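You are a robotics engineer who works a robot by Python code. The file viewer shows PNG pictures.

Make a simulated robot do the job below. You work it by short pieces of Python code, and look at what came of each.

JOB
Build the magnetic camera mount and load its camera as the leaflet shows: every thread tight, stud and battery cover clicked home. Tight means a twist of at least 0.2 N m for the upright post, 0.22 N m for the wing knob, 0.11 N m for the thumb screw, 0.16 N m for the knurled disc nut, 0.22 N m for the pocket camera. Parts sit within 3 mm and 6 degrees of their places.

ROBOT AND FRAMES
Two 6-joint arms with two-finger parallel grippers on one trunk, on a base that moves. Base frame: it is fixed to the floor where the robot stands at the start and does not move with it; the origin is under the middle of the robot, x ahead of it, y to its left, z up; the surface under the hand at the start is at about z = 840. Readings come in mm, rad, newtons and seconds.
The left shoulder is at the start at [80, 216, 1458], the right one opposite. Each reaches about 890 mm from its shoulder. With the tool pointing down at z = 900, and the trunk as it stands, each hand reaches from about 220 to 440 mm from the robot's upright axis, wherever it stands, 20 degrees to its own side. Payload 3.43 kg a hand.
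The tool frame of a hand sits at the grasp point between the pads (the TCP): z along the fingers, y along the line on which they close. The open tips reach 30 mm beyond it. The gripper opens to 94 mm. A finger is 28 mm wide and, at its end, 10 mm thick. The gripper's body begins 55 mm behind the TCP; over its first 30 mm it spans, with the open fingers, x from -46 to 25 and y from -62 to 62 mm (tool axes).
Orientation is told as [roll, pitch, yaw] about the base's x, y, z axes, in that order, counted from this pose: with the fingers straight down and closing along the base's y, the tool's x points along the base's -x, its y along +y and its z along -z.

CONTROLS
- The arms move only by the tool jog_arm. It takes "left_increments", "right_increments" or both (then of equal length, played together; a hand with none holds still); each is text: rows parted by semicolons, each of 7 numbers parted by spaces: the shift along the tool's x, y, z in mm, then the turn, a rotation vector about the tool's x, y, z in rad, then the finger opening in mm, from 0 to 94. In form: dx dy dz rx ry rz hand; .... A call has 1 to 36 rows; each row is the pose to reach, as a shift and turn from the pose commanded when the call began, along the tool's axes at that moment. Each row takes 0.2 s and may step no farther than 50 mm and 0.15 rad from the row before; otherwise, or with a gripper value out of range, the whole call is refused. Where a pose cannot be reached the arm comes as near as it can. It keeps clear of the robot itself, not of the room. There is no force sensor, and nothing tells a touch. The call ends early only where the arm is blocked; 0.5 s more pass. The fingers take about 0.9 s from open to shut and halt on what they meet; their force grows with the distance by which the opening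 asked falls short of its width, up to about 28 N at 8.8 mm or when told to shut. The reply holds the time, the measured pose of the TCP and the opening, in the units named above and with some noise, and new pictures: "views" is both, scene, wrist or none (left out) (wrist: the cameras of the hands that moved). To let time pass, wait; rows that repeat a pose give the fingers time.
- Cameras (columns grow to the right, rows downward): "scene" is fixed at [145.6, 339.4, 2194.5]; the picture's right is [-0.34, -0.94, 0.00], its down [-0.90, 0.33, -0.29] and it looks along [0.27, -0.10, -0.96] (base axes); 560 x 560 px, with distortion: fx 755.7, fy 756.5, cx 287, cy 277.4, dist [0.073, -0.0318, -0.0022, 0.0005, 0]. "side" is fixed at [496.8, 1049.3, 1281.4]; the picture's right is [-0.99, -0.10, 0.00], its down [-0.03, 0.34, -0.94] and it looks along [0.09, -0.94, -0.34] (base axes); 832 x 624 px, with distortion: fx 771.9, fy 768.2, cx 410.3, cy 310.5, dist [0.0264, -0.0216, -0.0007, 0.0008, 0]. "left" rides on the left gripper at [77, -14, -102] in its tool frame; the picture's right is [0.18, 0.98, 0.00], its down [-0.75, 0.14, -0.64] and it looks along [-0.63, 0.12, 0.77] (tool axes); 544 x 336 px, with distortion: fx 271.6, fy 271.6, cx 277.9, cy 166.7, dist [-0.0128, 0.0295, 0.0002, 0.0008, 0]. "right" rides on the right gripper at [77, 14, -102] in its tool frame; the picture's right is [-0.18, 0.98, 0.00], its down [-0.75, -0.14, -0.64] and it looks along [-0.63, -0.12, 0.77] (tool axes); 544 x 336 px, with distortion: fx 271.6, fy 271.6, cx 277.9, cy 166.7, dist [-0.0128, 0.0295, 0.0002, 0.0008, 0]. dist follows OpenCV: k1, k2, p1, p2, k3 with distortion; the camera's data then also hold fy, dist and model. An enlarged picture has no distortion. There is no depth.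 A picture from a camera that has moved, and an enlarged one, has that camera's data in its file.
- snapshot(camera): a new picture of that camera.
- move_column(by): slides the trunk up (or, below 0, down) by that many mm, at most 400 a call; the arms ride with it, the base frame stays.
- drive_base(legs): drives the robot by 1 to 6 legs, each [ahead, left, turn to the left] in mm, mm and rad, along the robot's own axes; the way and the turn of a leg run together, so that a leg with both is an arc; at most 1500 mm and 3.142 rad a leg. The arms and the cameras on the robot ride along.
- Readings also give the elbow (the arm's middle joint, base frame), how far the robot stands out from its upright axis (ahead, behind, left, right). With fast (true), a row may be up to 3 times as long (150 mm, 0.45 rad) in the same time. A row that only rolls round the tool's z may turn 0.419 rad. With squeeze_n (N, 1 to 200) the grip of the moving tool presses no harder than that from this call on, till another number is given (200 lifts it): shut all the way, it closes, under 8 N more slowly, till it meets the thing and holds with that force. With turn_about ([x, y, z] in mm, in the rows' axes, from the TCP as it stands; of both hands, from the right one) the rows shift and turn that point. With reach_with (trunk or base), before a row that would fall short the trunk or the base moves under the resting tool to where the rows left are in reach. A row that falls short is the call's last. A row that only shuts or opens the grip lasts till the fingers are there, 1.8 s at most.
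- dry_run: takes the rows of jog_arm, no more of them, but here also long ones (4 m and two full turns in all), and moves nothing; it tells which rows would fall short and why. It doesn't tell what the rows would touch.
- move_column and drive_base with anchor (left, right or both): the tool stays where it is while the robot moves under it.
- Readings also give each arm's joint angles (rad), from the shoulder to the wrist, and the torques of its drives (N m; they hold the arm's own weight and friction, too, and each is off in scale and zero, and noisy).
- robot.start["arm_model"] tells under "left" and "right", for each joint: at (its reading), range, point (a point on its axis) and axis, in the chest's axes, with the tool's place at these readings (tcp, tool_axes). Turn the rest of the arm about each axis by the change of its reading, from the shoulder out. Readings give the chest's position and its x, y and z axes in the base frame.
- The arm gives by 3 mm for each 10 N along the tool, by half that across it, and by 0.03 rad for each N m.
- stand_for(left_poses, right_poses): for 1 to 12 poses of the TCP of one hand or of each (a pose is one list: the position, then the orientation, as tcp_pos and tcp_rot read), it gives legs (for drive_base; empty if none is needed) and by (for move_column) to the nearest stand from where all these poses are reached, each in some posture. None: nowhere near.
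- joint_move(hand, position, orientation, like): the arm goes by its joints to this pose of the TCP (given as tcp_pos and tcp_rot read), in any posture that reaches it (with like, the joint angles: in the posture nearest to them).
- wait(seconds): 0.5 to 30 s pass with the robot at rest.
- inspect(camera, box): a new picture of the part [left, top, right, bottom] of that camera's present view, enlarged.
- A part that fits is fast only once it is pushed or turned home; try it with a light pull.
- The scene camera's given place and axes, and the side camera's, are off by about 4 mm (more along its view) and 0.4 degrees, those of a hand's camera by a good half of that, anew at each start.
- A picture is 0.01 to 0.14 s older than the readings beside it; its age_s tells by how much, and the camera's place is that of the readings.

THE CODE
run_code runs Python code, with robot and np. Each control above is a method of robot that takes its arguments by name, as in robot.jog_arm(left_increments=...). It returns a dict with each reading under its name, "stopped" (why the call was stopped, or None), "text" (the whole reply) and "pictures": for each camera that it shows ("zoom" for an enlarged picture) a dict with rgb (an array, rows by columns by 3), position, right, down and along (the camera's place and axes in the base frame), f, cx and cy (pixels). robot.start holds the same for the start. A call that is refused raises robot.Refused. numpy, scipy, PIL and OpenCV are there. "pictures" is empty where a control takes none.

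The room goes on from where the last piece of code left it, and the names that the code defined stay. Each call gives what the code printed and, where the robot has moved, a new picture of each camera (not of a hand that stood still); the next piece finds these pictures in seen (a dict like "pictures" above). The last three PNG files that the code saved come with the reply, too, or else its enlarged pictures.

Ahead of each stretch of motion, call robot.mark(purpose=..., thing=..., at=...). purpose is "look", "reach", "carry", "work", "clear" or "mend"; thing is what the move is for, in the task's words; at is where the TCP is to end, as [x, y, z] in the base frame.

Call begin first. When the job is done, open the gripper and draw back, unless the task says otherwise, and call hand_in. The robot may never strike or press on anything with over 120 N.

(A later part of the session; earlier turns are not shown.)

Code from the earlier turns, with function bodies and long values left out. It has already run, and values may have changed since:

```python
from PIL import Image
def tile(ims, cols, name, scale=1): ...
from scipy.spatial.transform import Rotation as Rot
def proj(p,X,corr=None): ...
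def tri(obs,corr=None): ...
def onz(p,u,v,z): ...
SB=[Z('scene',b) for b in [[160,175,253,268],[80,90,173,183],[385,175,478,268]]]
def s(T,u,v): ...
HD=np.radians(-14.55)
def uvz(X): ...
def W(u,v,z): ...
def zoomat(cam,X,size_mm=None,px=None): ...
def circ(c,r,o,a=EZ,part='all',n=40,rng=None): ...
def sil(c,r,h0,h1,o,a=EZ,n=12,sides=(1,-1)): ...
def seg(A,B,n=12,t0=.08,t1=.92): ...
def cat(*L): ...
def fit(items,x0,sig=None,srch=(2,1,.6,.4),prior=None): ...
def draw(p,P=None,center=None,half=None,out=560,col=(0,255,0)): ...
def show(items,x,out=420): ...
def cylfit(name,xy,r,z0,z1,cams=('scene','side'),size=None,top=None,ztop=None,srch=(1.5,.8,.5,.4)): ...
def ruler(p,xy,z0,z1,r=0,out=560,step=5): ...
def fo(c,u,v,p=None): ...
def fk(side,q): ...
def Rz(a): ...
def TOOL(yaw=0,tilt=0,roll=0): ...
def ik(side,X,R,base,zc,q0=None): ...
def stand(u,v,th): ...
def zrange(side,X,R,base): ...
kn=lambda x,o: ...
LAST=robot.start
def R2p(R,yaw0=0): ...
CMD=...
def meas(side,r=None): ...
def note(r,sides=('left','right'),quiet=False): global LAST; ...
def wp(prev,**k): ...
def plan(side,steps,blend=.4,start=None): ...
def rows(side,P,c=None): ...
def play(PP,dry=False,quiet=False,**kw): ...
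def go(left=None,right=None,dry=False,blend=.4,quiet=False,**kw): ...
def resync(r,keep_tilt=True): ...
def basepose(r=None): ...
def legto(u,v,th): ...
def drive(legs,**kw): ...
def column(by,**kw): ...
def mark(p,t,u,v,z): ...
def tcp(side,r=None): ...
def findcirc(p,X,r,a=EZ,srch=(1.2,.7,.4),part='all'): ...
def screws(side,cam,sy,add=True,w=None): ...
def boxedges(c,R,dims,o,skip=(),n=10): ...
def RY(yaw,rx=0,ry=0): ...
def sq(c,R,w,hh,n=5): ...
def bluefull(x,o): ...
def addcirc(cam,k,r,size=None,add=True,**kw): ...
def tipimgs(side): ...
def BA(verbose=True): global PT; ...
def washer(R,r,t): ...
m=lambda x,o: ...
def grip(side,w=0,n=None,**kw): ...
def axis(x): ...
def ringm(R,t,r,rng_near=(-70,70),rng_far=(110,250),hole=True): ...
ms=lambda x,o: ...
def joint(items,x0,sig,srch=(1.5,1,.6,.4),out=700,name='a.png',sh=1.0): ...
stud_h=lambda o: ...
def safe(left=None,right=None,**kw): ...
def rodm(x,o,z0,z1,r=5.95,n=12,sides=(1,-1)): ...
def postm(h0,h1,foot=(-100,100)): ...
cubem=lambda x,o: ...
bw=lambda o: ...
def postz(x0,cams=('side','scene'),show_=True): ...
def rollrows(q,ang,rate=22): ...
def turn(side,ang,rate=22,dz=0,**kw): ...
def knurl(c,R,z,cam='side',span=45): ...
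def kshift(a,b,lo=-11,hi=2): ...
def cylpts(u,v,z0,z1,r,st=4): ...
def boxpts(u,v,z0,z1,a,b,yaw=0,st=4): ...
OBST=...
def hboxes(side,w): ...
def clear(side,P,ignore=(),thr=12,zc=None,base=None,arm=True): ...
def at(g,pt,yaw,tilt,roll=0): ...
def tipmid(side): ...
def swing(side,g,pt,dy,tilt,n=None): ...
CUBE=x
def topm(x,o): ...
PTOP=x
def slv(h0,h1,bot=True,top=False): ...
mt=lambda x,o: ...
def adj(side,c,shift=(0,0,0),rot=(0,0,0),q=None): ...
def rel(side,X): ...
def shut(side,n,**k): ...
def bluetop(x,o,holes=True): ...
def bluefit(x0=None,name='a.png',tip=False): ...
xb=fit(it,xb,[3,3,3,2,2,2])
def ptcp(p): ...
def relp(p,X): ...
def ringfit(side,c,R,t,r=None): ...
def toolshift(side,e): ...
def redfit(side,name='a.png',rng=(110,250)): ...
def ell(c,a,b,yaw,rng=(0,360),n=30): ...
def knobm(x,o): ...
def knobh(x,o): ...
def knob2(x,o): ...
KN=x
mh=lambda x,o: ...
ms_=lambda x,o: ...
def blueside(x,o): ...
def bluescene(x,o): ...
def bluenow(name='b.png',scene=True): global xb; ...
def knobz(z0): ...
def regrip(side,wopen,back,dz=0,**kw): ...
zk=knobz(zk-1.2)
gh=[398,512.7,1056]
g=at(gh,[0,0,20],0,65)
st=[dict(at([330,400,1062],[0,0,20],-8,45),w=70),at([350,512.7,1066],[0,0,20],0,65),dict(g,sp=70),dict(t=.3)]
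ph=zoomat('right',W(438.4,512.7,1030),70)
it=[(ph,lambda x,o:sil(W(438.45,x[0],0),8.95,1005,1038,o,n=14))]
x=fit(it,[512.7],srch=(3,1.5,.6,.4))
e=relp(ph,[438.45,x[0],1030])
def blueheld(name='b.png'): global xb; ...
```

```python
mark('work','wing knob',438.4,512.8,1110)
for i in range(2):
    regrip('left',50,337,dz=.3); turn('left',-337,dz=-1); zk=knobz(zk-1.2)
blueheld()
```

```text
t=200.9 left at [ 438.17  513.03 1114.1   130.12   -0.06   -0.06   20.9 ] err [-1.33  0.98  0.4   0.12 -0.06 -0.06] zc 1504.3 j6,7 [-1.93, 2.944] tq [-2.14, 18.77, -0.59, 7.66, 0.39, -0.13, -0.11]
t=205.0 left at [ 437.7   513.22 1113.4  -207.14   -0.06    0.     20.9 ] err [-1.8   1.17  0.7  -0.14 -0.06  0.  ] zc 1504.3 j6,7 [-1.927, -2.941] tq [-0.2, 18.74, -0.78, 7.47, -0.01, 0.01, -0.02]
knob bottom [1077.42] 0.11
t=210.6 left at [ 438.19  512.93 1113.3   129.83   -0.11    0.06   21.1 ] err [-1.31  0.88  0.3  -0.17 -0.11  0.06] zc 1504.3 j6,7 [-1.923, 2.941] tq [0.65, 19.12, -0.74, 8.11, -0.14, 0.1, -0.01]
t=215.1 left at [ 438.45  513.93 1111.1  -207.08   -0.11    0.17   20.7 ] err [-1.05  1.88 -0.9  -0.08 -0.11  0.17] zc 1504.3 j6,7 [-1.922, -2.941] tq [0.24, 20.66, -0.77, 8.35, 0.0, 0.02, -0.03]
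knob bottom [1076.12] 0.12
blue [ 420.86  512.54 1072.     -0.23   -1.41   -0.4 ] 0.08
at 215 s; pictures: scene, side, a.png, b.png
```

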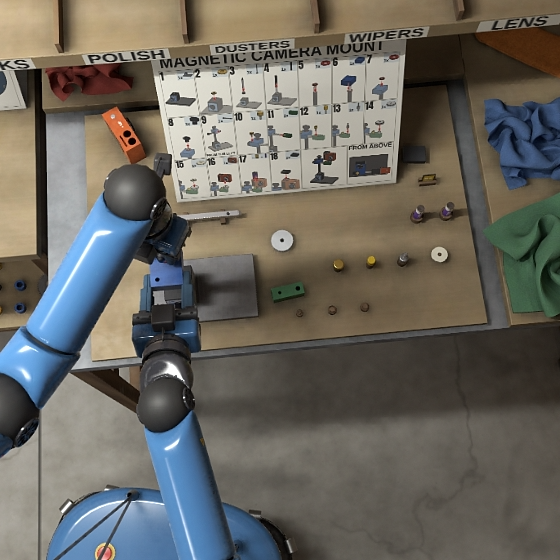

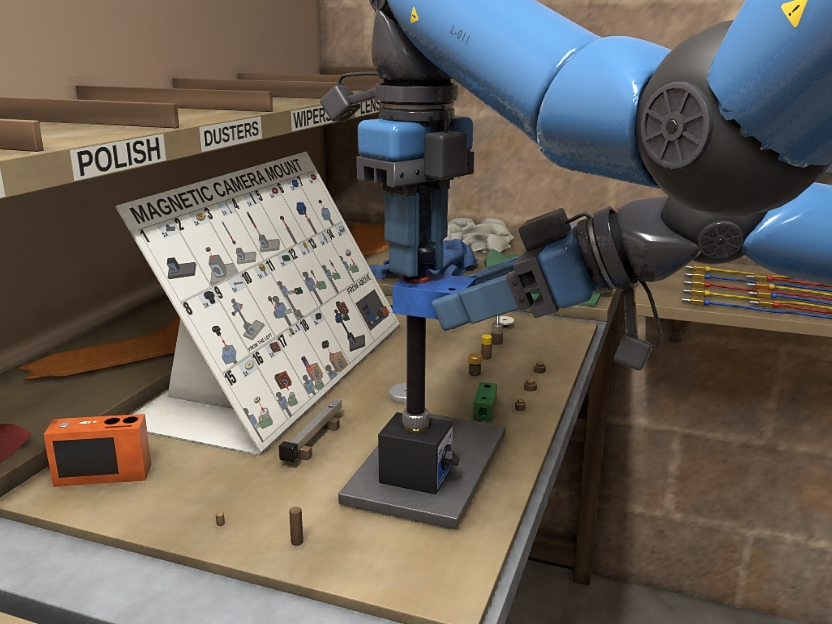

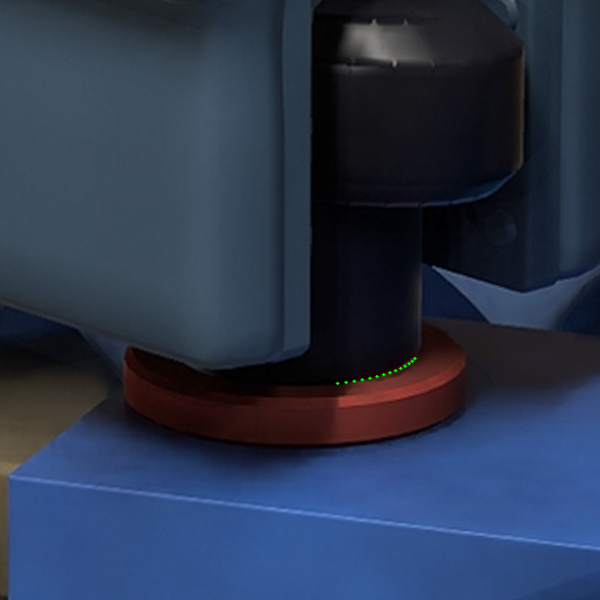

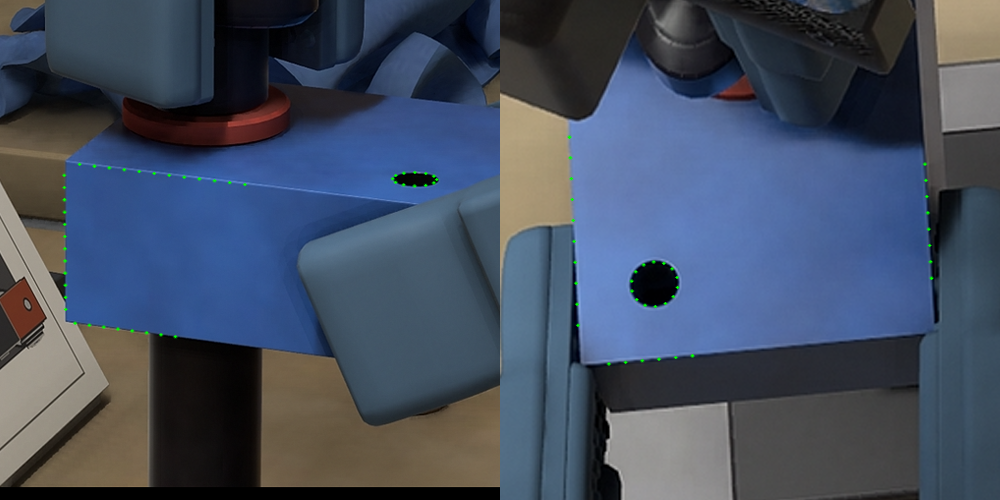

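```python
regrip('left',50,337,dz=.3,squeeze_n=18); turn('left',-170,dz=-.6); zk=knobz(zk-.6)
while LAST['left_joint torques'][6]>-.13 and CMD['left'][3]>-180:
    turn('left',-25)
zk=knobz(zk-.3)
```

```text
t=221.5 left at [ 438.79  513.4  1113.6   130.06   -0.06   -0.17   26.7 ] err [-0.71  1.35  1.3   0.06 -0.06 -0.17] zc 1503.8 j6,7 [-1.925, 2.946] tq [-2.52, 19.35, -0.68, 7.45, 0.3, 0.16, 0.0]
t=224.8 left at [ 438.31  513.28 1112.3   -39.94    0.23   -0.11   35.3 ] err [-1.19  1.23  0.6   0.06  0.23 -0.11] zc 1503.9 j6,7 [-1.925, -0.024] tq [0.01, 17.98, -0.7, 6.6, -0.03, 0.08, -0.16]
knob bottom [1075.87] 0.14
knob bottom [1075.88] 0.14
at 225 s; pictures: scene, left, side, a.png
```

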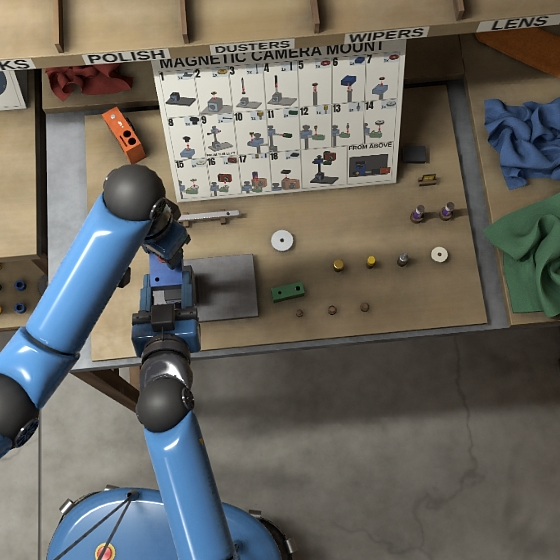

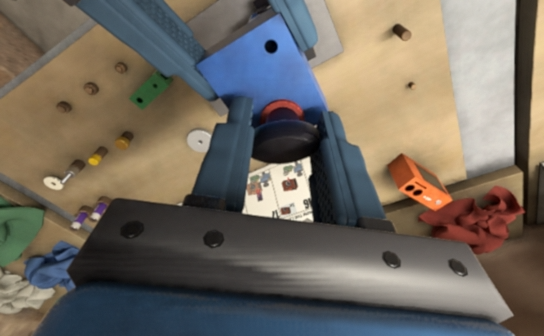

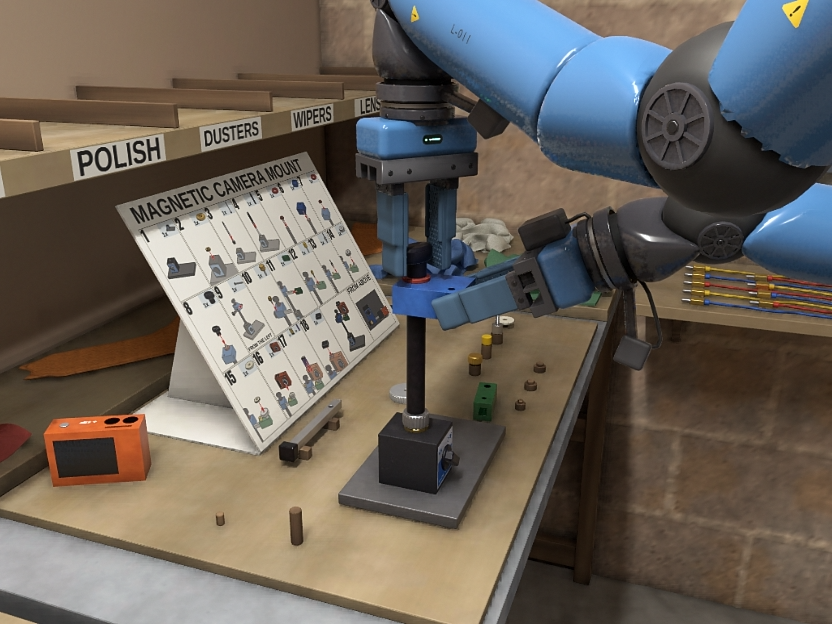

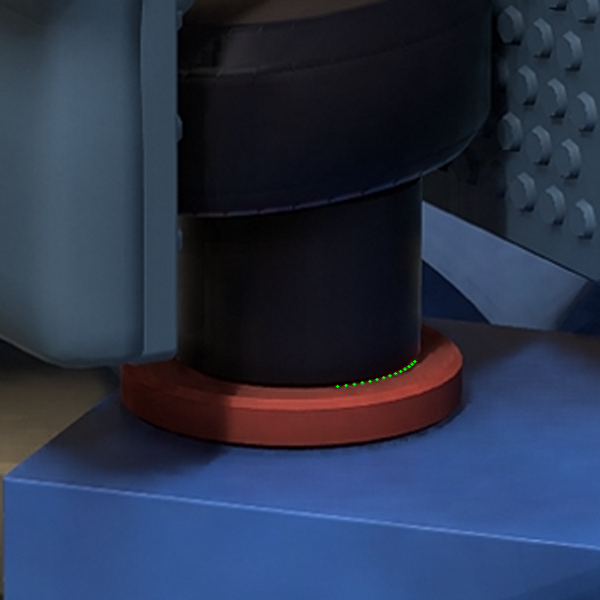

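```python
def knobyaw(y0):
    ph=zoomat('left',W(PTOP[0],PTOP[1],1098),60); ps=zoomat('side',W(PTOP[0],PTOP[1],1092))
    def m(x,o):
        c=W(x[0],x[1],1101.05); return knobm([x[0],x[1],1101.05,x[2],*KN[4:7]],o)
    best=None
    for y in y0:
        x=fit([(ph,m)],[PTOP[0],PTOP[1],y],[1.5,1.5,10],srch=(2,1.2,.6,.4))
        if best is None or fit.n[0]/fit.rms>best[0]: best=(fit.n[0]/fit.rms,x)
    x=best[1]; print('knob',x); tile(show([(ph,m)],x,500),1,'a.png'); return x[2]
kyaw=knobyaw([35,50,65]); blueheld()
```

```text
knob [437.84 514.17  35.71]
blue [ 421.13  512.59 1071.95   -0.7    -1.29   -0.03] 0.1
at 225 s; pictures: a.png, b.png
```

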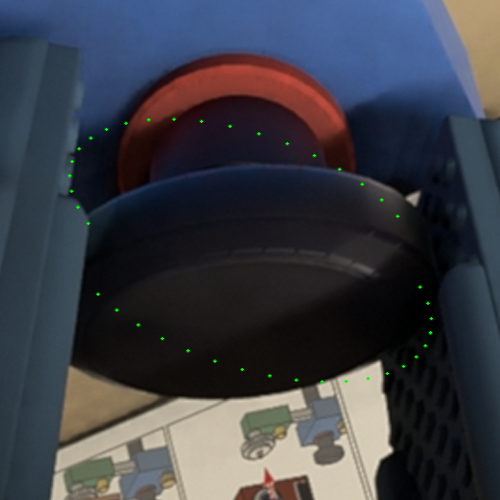

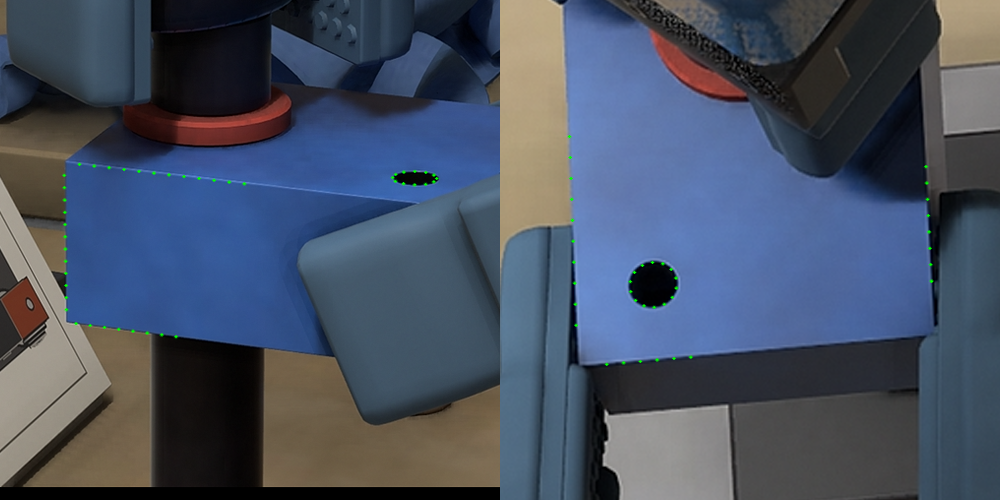

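```python
kyaw=knobyaw([68,74,80])
```

```text
knob [440.04 512.05  67.5 ]
at 225 s; pictures: a.png
```

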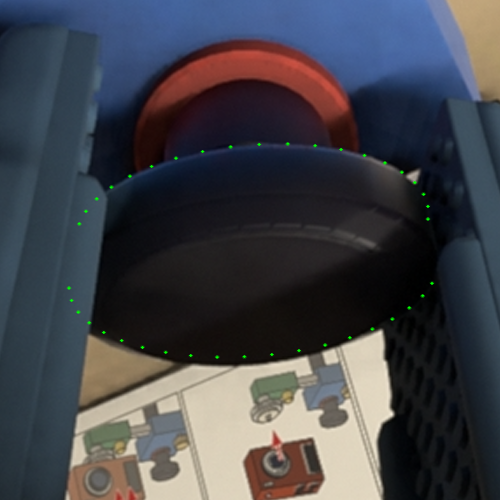

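```python
regrip('left',50,(kyaw-180)-CMD['left'][3],squeeze_n=200)
tq0=LAST['left_joint torques'][6]
for i in range(6):
    turn('left',-7)
    if LAST['left_joint torques'][6]<-.34: break
r=robot.wait(seconds=.5); note(r,['left'])
k2=knobyaw([kyaw,kyaw-8]); blueheld()
```

```text
t=227.8 left at [ 438.23  513.98 1110.   -112.53    0.17    0.29   19.4 ] err [-1.27  1.93 -1.7  -0.03  0.17  0.29] zc 1503.8 j6,7 [-1.92, -1.292] tq [-0.11, 18.4, -0.8, 7.75, 0.02, -0.07, -0.06]
t=229.1 left at [ 438.59  514.59 1110.   -118.72    0.17    0.29   20.  ] err [-0.91  2.54 -1.7   0.78  0.17  0.29] zc 1503.8 j6,7 [-1.922, -1.4] tq [-3.38, 20.9, -0.68, 9.4, 0.51, -0.31, -0.23]
t=230.0 left at [ 438.18  513.76 1110.1  -125.77    0.17    0.11   20.9 ] err [-1.32  1.71 -1.6   0.73  0.17  0.11] zc 1503.8 j6,7 [-1.92, -1.522] tq [0.06, 19.73, -0.71, 8.97, 0.11, -0.08, -0.4]
t=230.5 left at [ 438.18  513.76 1110.1  -125.88    0.17    0.11   20.9 ] err [-1.32  1.71 -1.6   0.62  0.17  0.11] zc 1503.8 j6,7 [-1.92, -1.522] tq [-0.2, 20.52, -0.74, 8.39, -0.01, 0.09, -0.38]
knob [439.   511.6   68.76]
blue [ 421.13  512.61 1071.95   -0.91   -1.34    0.05] 0.09
at 231 s; pictures: scene, left, side, a.png, b.png
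```

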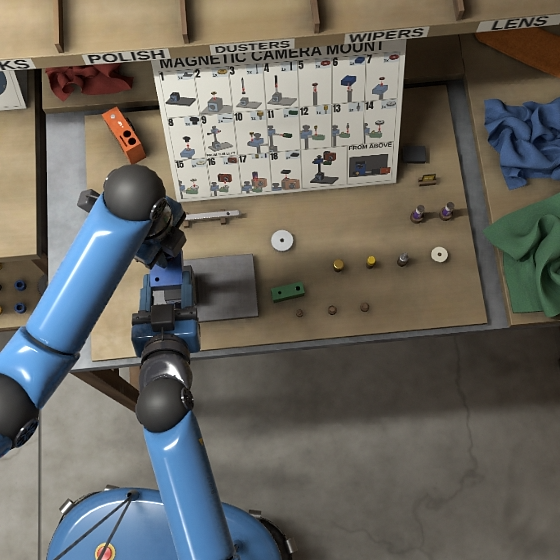

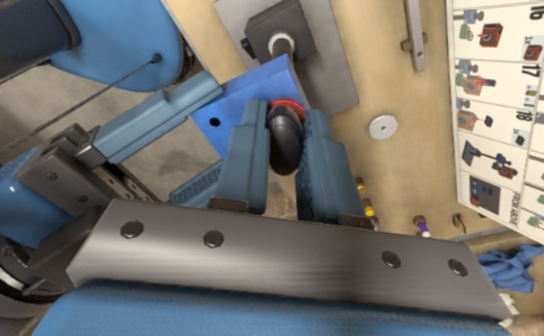

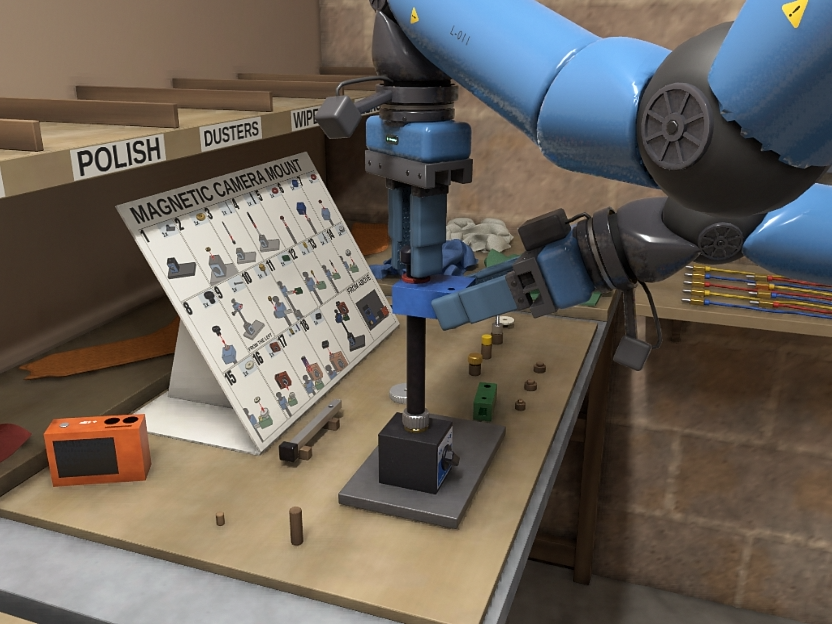

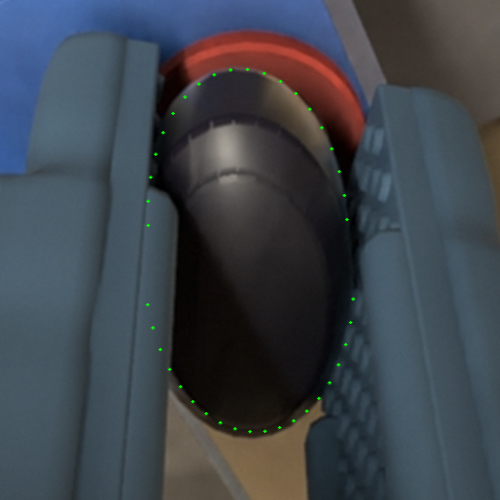

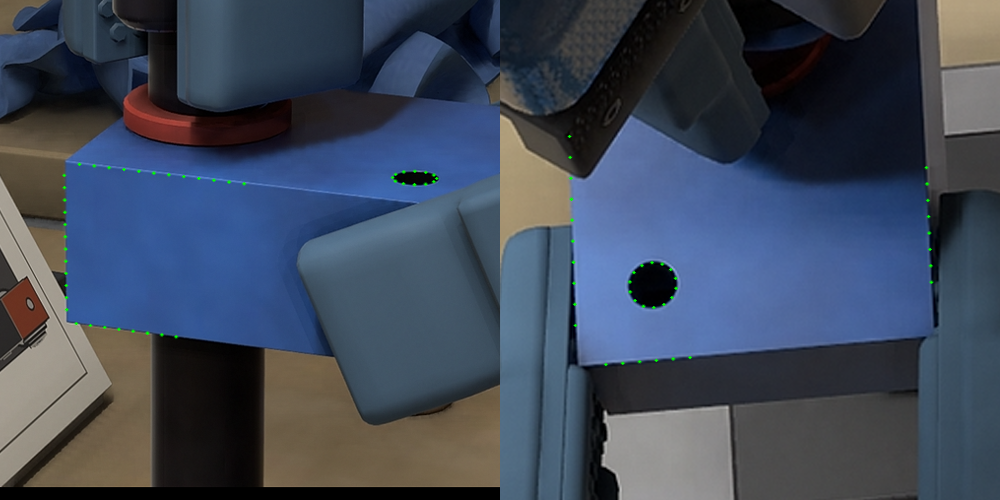

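```python
pb=[zoomat('scene',W(578,465,870),175),zoomat('side',W(578,470,870),95),zoomat('scene',W(578,520,870)),zoomat('scene',W(578,420,870))]
def barm(x,o):
    # x: u,v,z of the bar's axis at the head's inner face, yaw, side, length, hole, head side, head length
    R=RY(x[3]); c=W(*x[:3]); s_=x[4]; L=[boxedges(c+R@[0,-x[5]/2,s_/2],R,[s_,x[5],s_],o,skip=[(0,1,1),(0,1,-1),(2,1,1),(2,-1,1)],n=14),circ(c+R@[0,-x[6],s_/2],3.1,o,n=14),
      boxedges(c+R@[0,x[8]/2,x[7]/2],R,[x[7],x[8],x[7]],o,n=6)]
    return cat(*L)
it=[(pb[2],barm),(pb[3],barm),(pb[0],barm)]
X,e=tri([(pb[0],*proj(pb[0],PT['bar_h']))]+[(pb[1],*proj(pb[1],PT['bar_h']))]); print(uvz(PT['bar_h']))
tile([p['rgb'] for p in pb],2,'a.png')
```

```text
[578.03 417.05 873.64]
at 231 s; pictures: a.png
```

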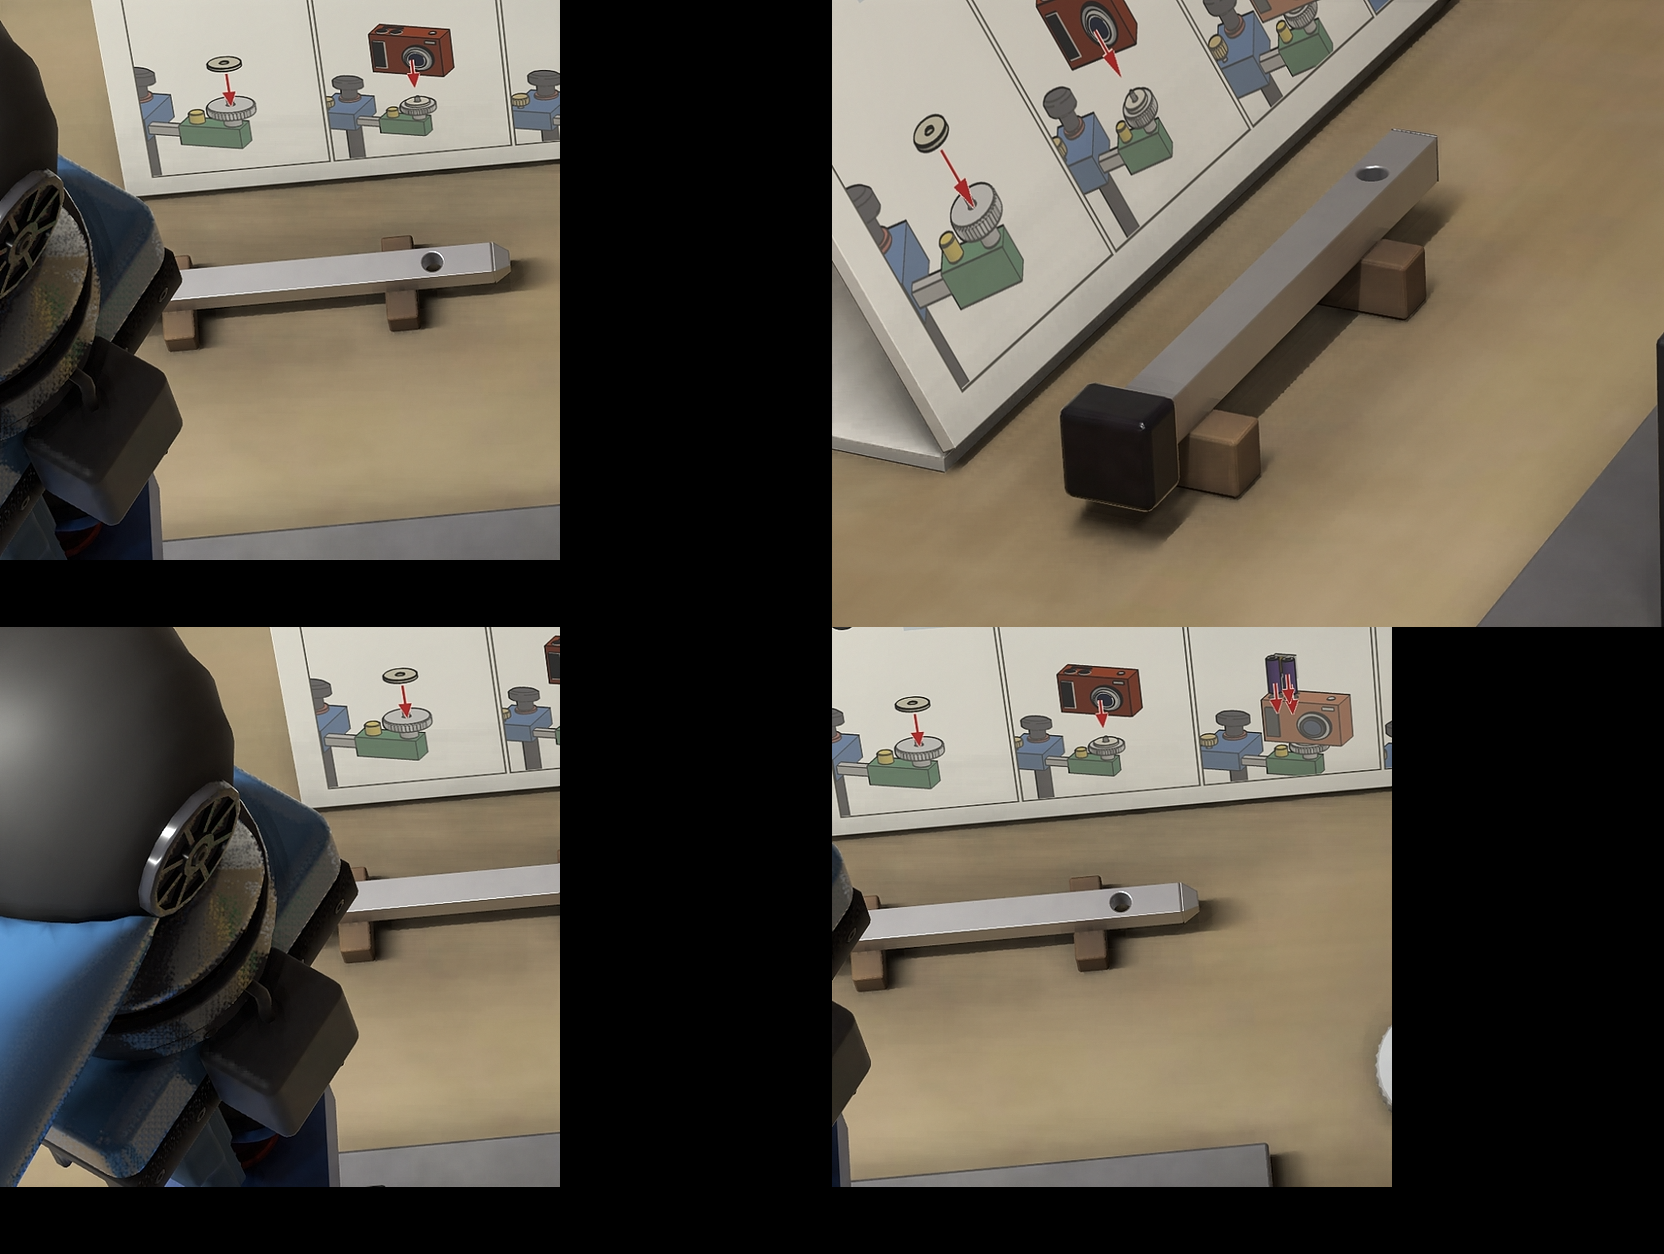

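```python
print(uvz(onz(*s(SB,134,316),873.6)),uvz(onz(*s(SB,611,275),873.6)),uvz(onz(*s(SB,637,298),868.6)),uvz(onz(*s(SB,84,320),876.6)))
it=[(SB[0],barm),(pb[1],barm)]
x=fit(it,[578,513.5,868.6,0,10,116,96.5,16,12],[2,2,2,2,1,3,3,2,2],srch=(2,1,.6,.4)); print(x,fit.rms); BAR=x
tile(show(it,x,700),2,'a.png')
```

```text
[582.68 512.2  873.6 ] [582.3  398.25 873.6 ] [577.82 392.65 868.6 ] [581.59 523.74 876.6 ]
[577.87 513.68 868.91  -0.06   9.78 114.68  96.18  16.38  10.94] 0.19145901819982183
at 231 s; pictures: a.png
```

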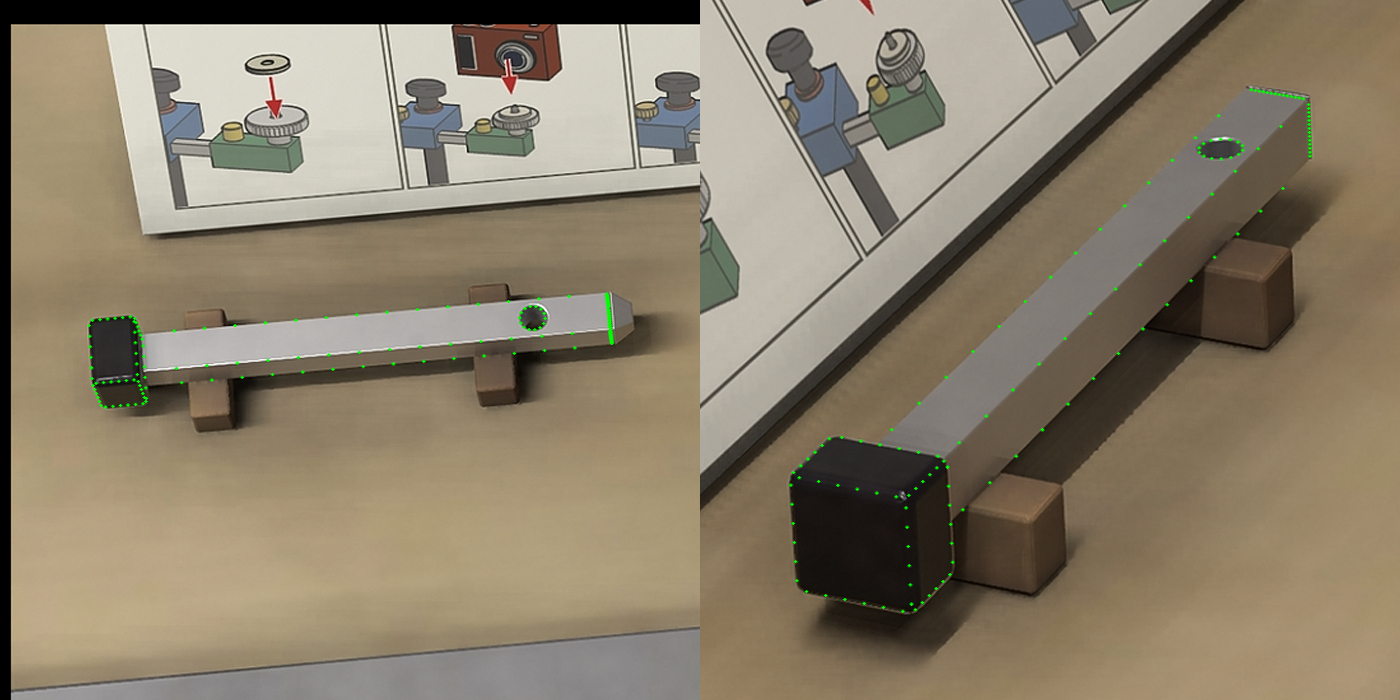

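```python
del OBST['lefthand']
OBST['knob']=np.vstack([cylpts(438.4,512.8,1075,1091,10),boxpts(438.4,512.8,1091,1103,38,21,68)])
OBST['bar']=np.vstack([boxpts(577.9,453,864,874,10,121),boxpts(577.9,519,860.5,877.5,17,12),boxpts(577.9,497,852,864,30,10)])
OBST['peg']=cylpts(508,632.7,852,886,6)
TB=20
gb=at([577.9,513.4+.8,868.9-4.6],[-14,0,30],-90,TB); print(gb)
b0=basepose()
for n,X in [('pick',gb),('start',at([400.5,537.7+124,1057-4.6+6],[-14,0,30],-90,TB)),('end',at([400.5,538.5,1057-4.6],[-14,0,30],-90,TB))]:
    print(n,zrange('left',W(X['u'],X['v'],X['z']),TOOL(-90,TB),b0))
L=[dict(w=44),dict(t=.3),dict(du=30,dv=41,dz=12,sp=120),dict(u=540,v=570,z=1120,yaw=-100,tilt=12),dict(gb,z=gb['z']+205,w=34),dict(t=.2)]
Rr=[dict(w=68),dict(t=.3),dict(du=-40,dz=10,sp=120),dict(u=290,v=400,z=1070,tilt=35),dict(u=235,v=250,z=1045,tilt=0,yaw=-20,w=36)]
clear('left',plan('left',L)[3:]); clear('right',plan('right',Rr)[3:]); go(left=L,right=Rr,dry=True)
clear('left',np.array([wp(CMD['left'],**gb,w=34)]),zc=1320,thr=40)
Image.fromarray(np.zeros((8,8,3),np.uint8)).save('a.png')
```

```text
{'u': np.float64(577.9), 'v': np.float64(537.6163009907727), 'z': np.float64(887.7024966170178), 'yaw': -90, 'tilt': 20, 'roll': 0}
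pick (1100, 1316)
start (1484, 1508)
end (1424, 1508)
clearance left {'blue': (10.4, 'f+', 0.0), 'red': (9.9, 'f-', 0.0), 'knob': (5.6, 'f-', 0.5)}
clearance right {'blue': (2.6, 'f-', 0.0)}
18 rows: every row is in reach
clearance left {'leaflet': (17.5, 'f+', 0.0), 'table': (3.1, 'f-', 0.0), 'bar': (8.5, 'f-', 0.0)}
at 231 s; pictures: scene, side, a.png
```

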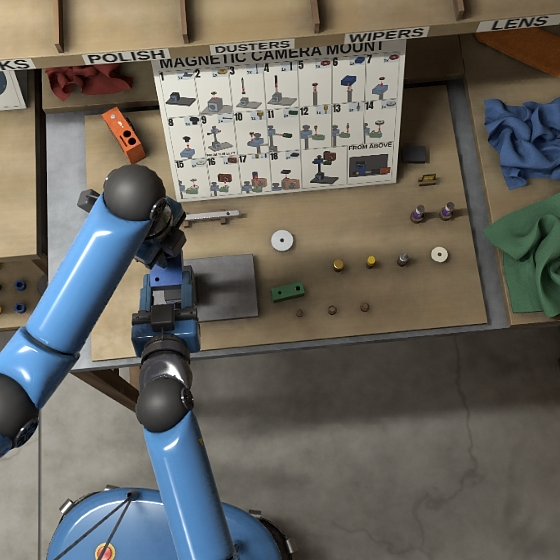

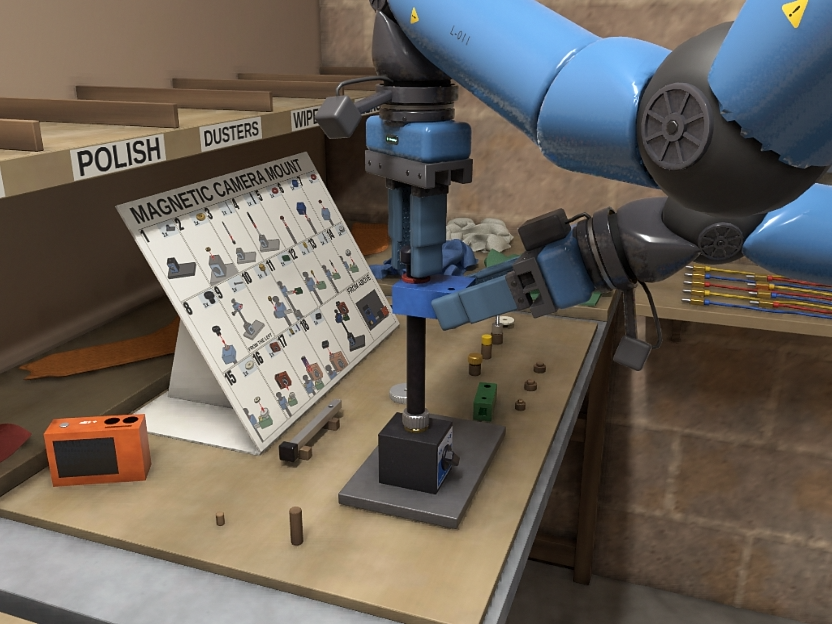

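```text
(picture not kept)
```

```python
def opn(**k):
    return play({sd:np.array([wp(CMD[sd],w=w)]) for sd,w in k.items()},quiet=True)
mark('clear','wing knob',gb['u'],gb['v'],gb['z']+215)
opn(left=44,right=68); print(LAST['left_width'],LAST['right_width'])
L=[dict(du=22,dv=44,dz=12,yaw=-112,sp=120),dict(u=540,v=575,z=1125,yaw=-98,tilt=12),dict(gb,z=gb['z']+215,w=34),dict(t=.2)]
Rr=[dict(du=-45,dz=10,sp=120),dict(u=290,v=400,z=1070,tilt=35),dict(u=235,v=250,z=1045,tilt=0,yaw=-20,w=36)]
clear('left',plan('left',L)); clear('right',plan('right',Rr)); safe(left=L,right=Rr)
it=[(zoomat(c,W(421,512.7,1065),90),lambda x,o:bluetop(x,o)) for c in('side','scene')]
it[0]=(it[0][0],blueside); it[1]=(it[1][0],lambda x,o:cat(bluescene(x,o),bluetop(x,o,False)))
xb=fit(it,xb,[3,3,3,2,2,2]); print('blue',xb,fit.rms); tile(show(it,xb,600),2,'b.png')
it=[(zoomat(c,W(438.4,512.8,900),110),cubem) for c in('side','scene')]
x=fit(it[:1],CUBE,[1,1,.1,2,.01,.01],srch=(1,.6,.4)); print('cube',x,fit.rms)
```

```text
43.6 68.0
clearance left {'blue': (11.9, 'f-', 0.0), 'red': (11.8, 'f-', 0.0), 'knob': (6.4, 'f-', 1.5)}
clearance right {'blue': (8.3, 'f-', 0.0)}
t=235.8 left at [ 576.19  538.52 1102.8   -90.19   19.88    0.     33.7 ] err [-1.71  0.91  0.1  -0.19 -0.12  0.  ] zc 1504.0 j6,7 [-1.477, -1.166] tq [-0.39, 22.13, -0.59, 8.09, 0.35, 0.12, 0.0]
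t=235.8 right at [ 233.75  250.15 1043.9   -20.06   -0.17   -0.     36.2 ] err [-1.25  0.15 -1.1  -0.06 -0.17 -0.  ] zc 1504.0 j6,7 [-1.995, -0.169] tq [0.75, 12.36, -1.24, 6.62, 0.05, 0.28, 0.09]
blue [ 421.2   512.85 1071.81   -0.23   -0.56   -0.  ] 0.1487344800375428
cube [438.28 513.3  920.24   0.89  59.13  49.5 ] 0.15460861442369983
at 236 s; pictures: scene, right, left, side, b.png
```

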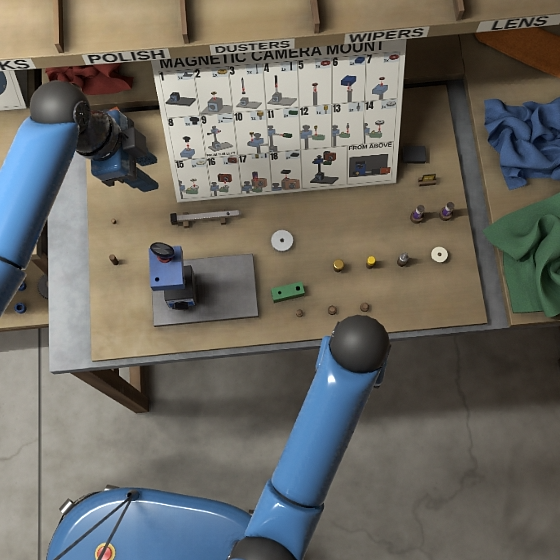

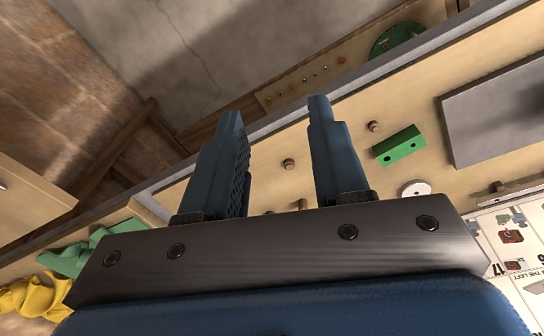

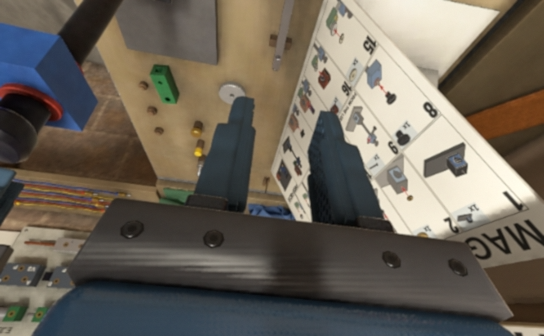

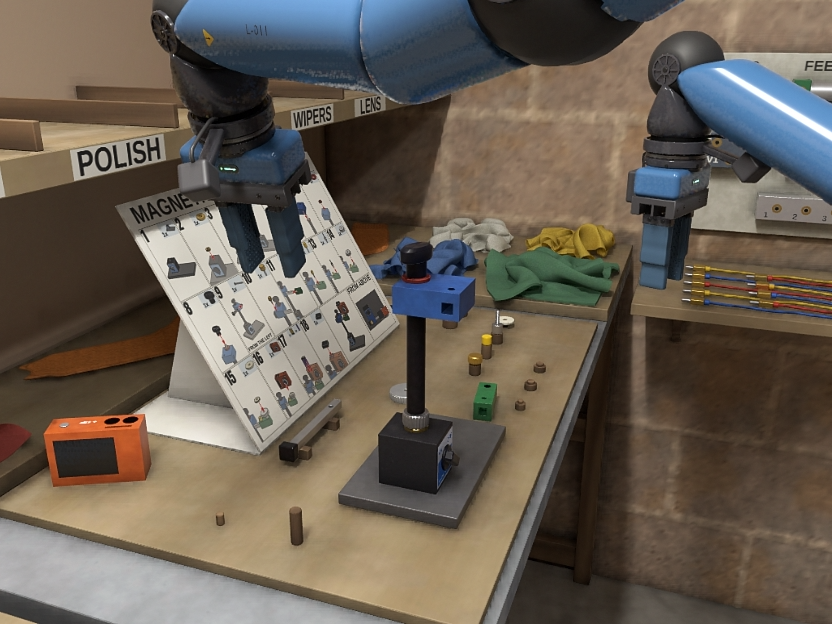

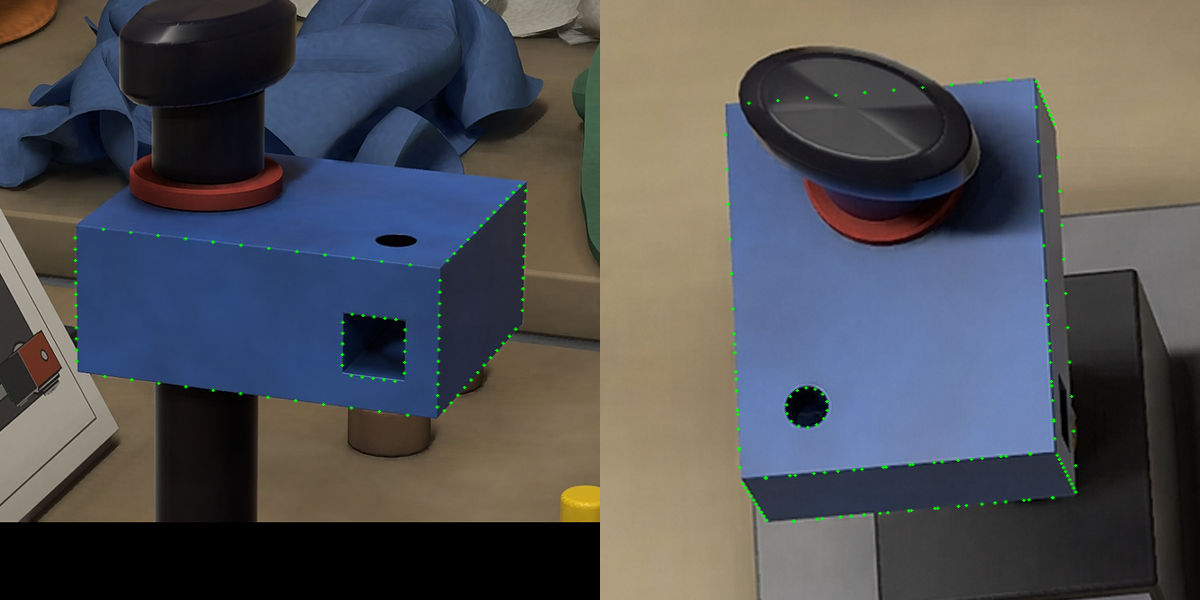

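```python
mark('reach','arm bar',gb['u'],gb['v'],gb['z'])
column(-196); note(robot.wait(seconds=.5),['left'])
def barp(parts=('shank','hole','head'),L0=0,L1=114.7):
    def m(x,o):
        # x: u,v,z at the head's inner face, yaw, roll about U (tip up for negative), twist
        R=Rz(HD+np.radians(x[3]))@Rot.from_rotvec(np.radians([x[4],x[5],0])).as_matrix(); c=W(*x[:3]); L=[]
        if 'shank' in parts:
            sk=[(0,1,1),(0,1,-1),(2,1,1),(2,-1,1)]+([] if L1>114 else [(0,-1,1),(0,-1,-1),(2,1,-1),(2,-1,-1)])
            L.append(boxedges(c+R@[0,-(L0+L1)/2,4.93],R,[9.86,L1-L0,9.86],o,skip=sk,n=14))
        if 'hole' in parts: L.append(circ(c+R@[0,-96.2,4.93],3.1,o,R[:,2],n=14))
        if 'head' in parts: L.append(boxedges(c+R@[0,5.47,8.19],R,[16.4,10.94,16.4],o,n=6))
        return cat(*L)
    return m
ph=zoomat('left',W(577.9,480,869),90)
it=[(ph,barp(L0=12))]; x=fit(it,[*BAR[:4],0,0],[3,3,3,2,.01,.01],srch=(2.5,1.5,.8,.4)); e=relp(ph,x); print(x,fit.rms,e,'yaw',x[3]-90-R2p(ptcp(ph)[1],-90)[0])
want=(Rz(-HD)@TOOL(-90,TB)).T@(np.array([577.9,513.68,868.9])-[gb['u'],gb['v'],gb['z']]); print(want, toolshift('left',e-want))
tile(show(it,x,700),1,'a.png')
```

```text
t=238.7 left at [575.59 538.06 908.5  -90.36  20.11   0.11  33.7 ] err [-2.31  0.44  1.8  -0.36  0.11  0.11] zc 1312.7 j6,7 [-1.459, -1.169] tq [0.02, 21.9, -0.94, 7.73, 0.33, 0.14, -0.03]
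t=238.7 right at [234.45 250.64 848.1  -20.06  -0.17  -0.    36.2 ] err [-0.55  0.64 -0.9  -0.06 -0.17 -0.  ] zc 1312.7 j6,7 [-1.986, -0.169] tq [0.71, 11.81, -1.29, 7.06, 0.06, 0.32, 0.09]
chest moved -191.29999999999995
t=239.2 left at [575.71 537.99 908.   -90.24  20.     0.06  33.7 ] err [-2.19  0.37  1.3  -0.24 -0.    0.06] zc 1312.7 j6,7 [-1.459, -1.169] tq [0.01, 22.02, -0.68, 7.86, 0.32, 0.13, 0.02]
[579.39 512.25 867.69  -0.12   0.    -0.  ] 0.21057195495726824 [-11.     2.6   44.69] yaw -0.004971146607829269
[-16.06  -0.    25.86] {'du': np.float64(2.6045385426372434), 'dv': np.float64(-1.6886757568096498), 'dz': np.float64(-19.43273985762956)}
at 239 s; pictures: scene, right, left, side, a.png
```

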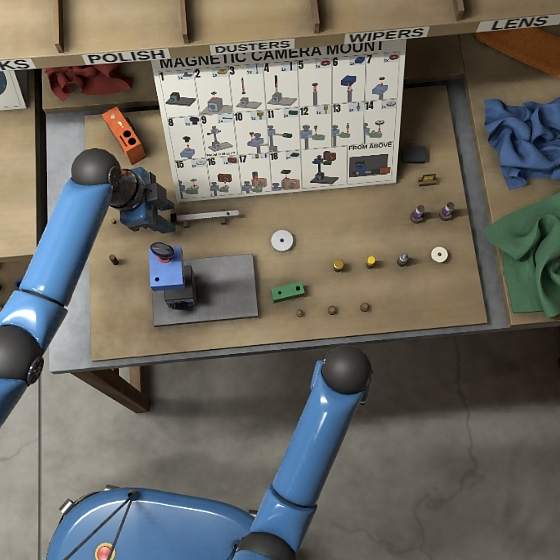

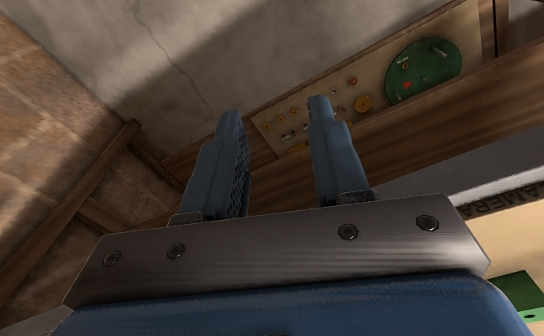

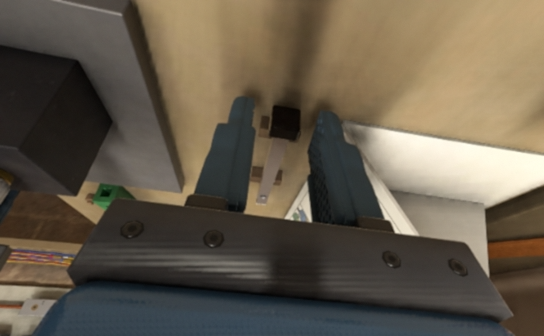

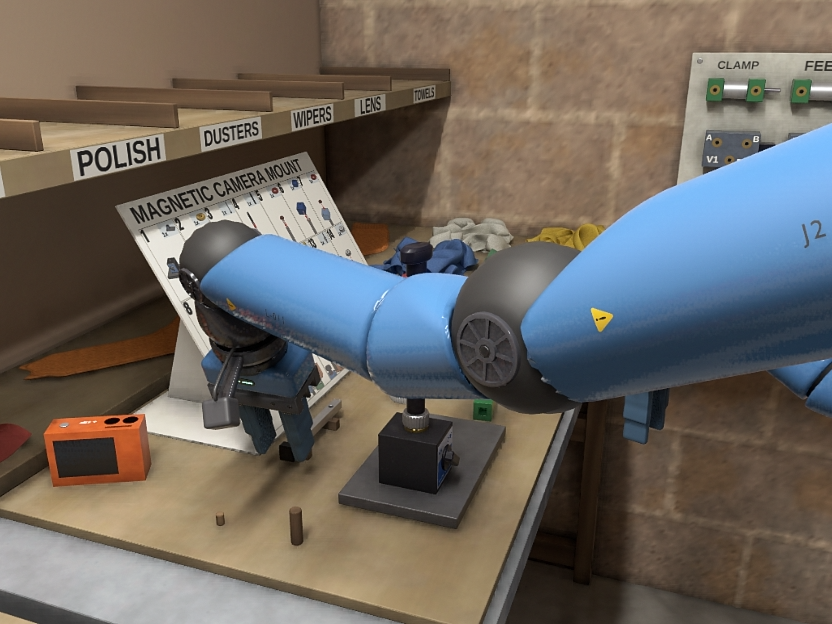

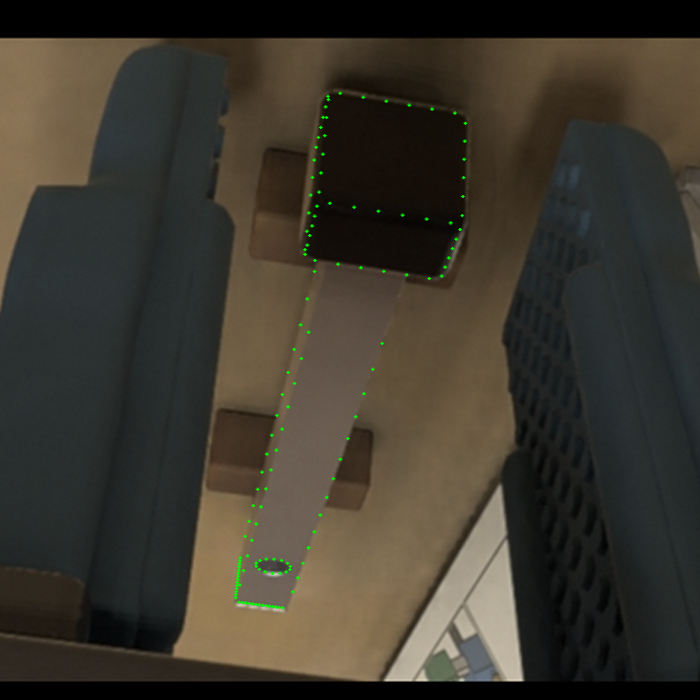

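```python
safe(left=[dict(du=2.5,dv=-.7,dz=-8,sp=50),dict(dz=-11.6,sp=40),dict(t=.2)])
shut('left',200)
mark('carry','arm bar',400.5,561,1076)
safe(left=[dict(dz=12,sp=30),dict(t=.4)])
def barhand(x0=None,name='a.png'):
    T=tcp('left'); ph=zoomat('left',T[0]+T[1]@[-40,0,35],90); T=ptcp(ph); c=uvz(T[0]+T[1]@want)
    it=[(ph,barp(L0=12))]; x=fit(it,[*c,CMD['left'][3]+90,0,0],[2,2,2,2,2,.3],srch=(2.5,1.5,.8,.4)); e=relp(ph,x); print('bar',x,round(fit.rms,2),'in tool',e); tile(show(it,x,600),1,name); return x
x=barhand()
```

```text
t=240.5 left at [578.28 538.03 887.2  -90.24  20.     0.17  33.7 ] err [-2.12  1.12  0.1  -0.24 -0.    0.17] zc 1312.7 j6,7 [-1.365, -1.204] tq [-0.55, 22.2, -0.61, 7.84, 0.28, 0.06, 0.04]
t=241.5 left at [578.62 537.92 886.9  -90.24  20.     0.23  17.2 ] err [-1.78  1.   -0.2  -0.24 -0.    0.23] zc 1312.7 j6,7 [-1.36, -1.204] tq [-0.37, 21.53, -0.51, 8.03, 0.36, 0.05, 0.01]
t=242.8 left at [579.48 539.38 898.7  -90.07  19.94   0.06  17.2 ] err [-0.92  2.46 -0.4  -0.07 -0.06  0.06] zc 1312.7 j6,7 [-1.414, -1.187] tq [0.02, 23.43, -0.99, 7.87, 0.42, 0.12, -0.06]
bar [578.07 515.92 881.75   0.1    1.69  -0.02] 0.17 in tool [-14.84  -0.32  23.05]
at 243 s; pictures: scene, left, side, a.png
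```

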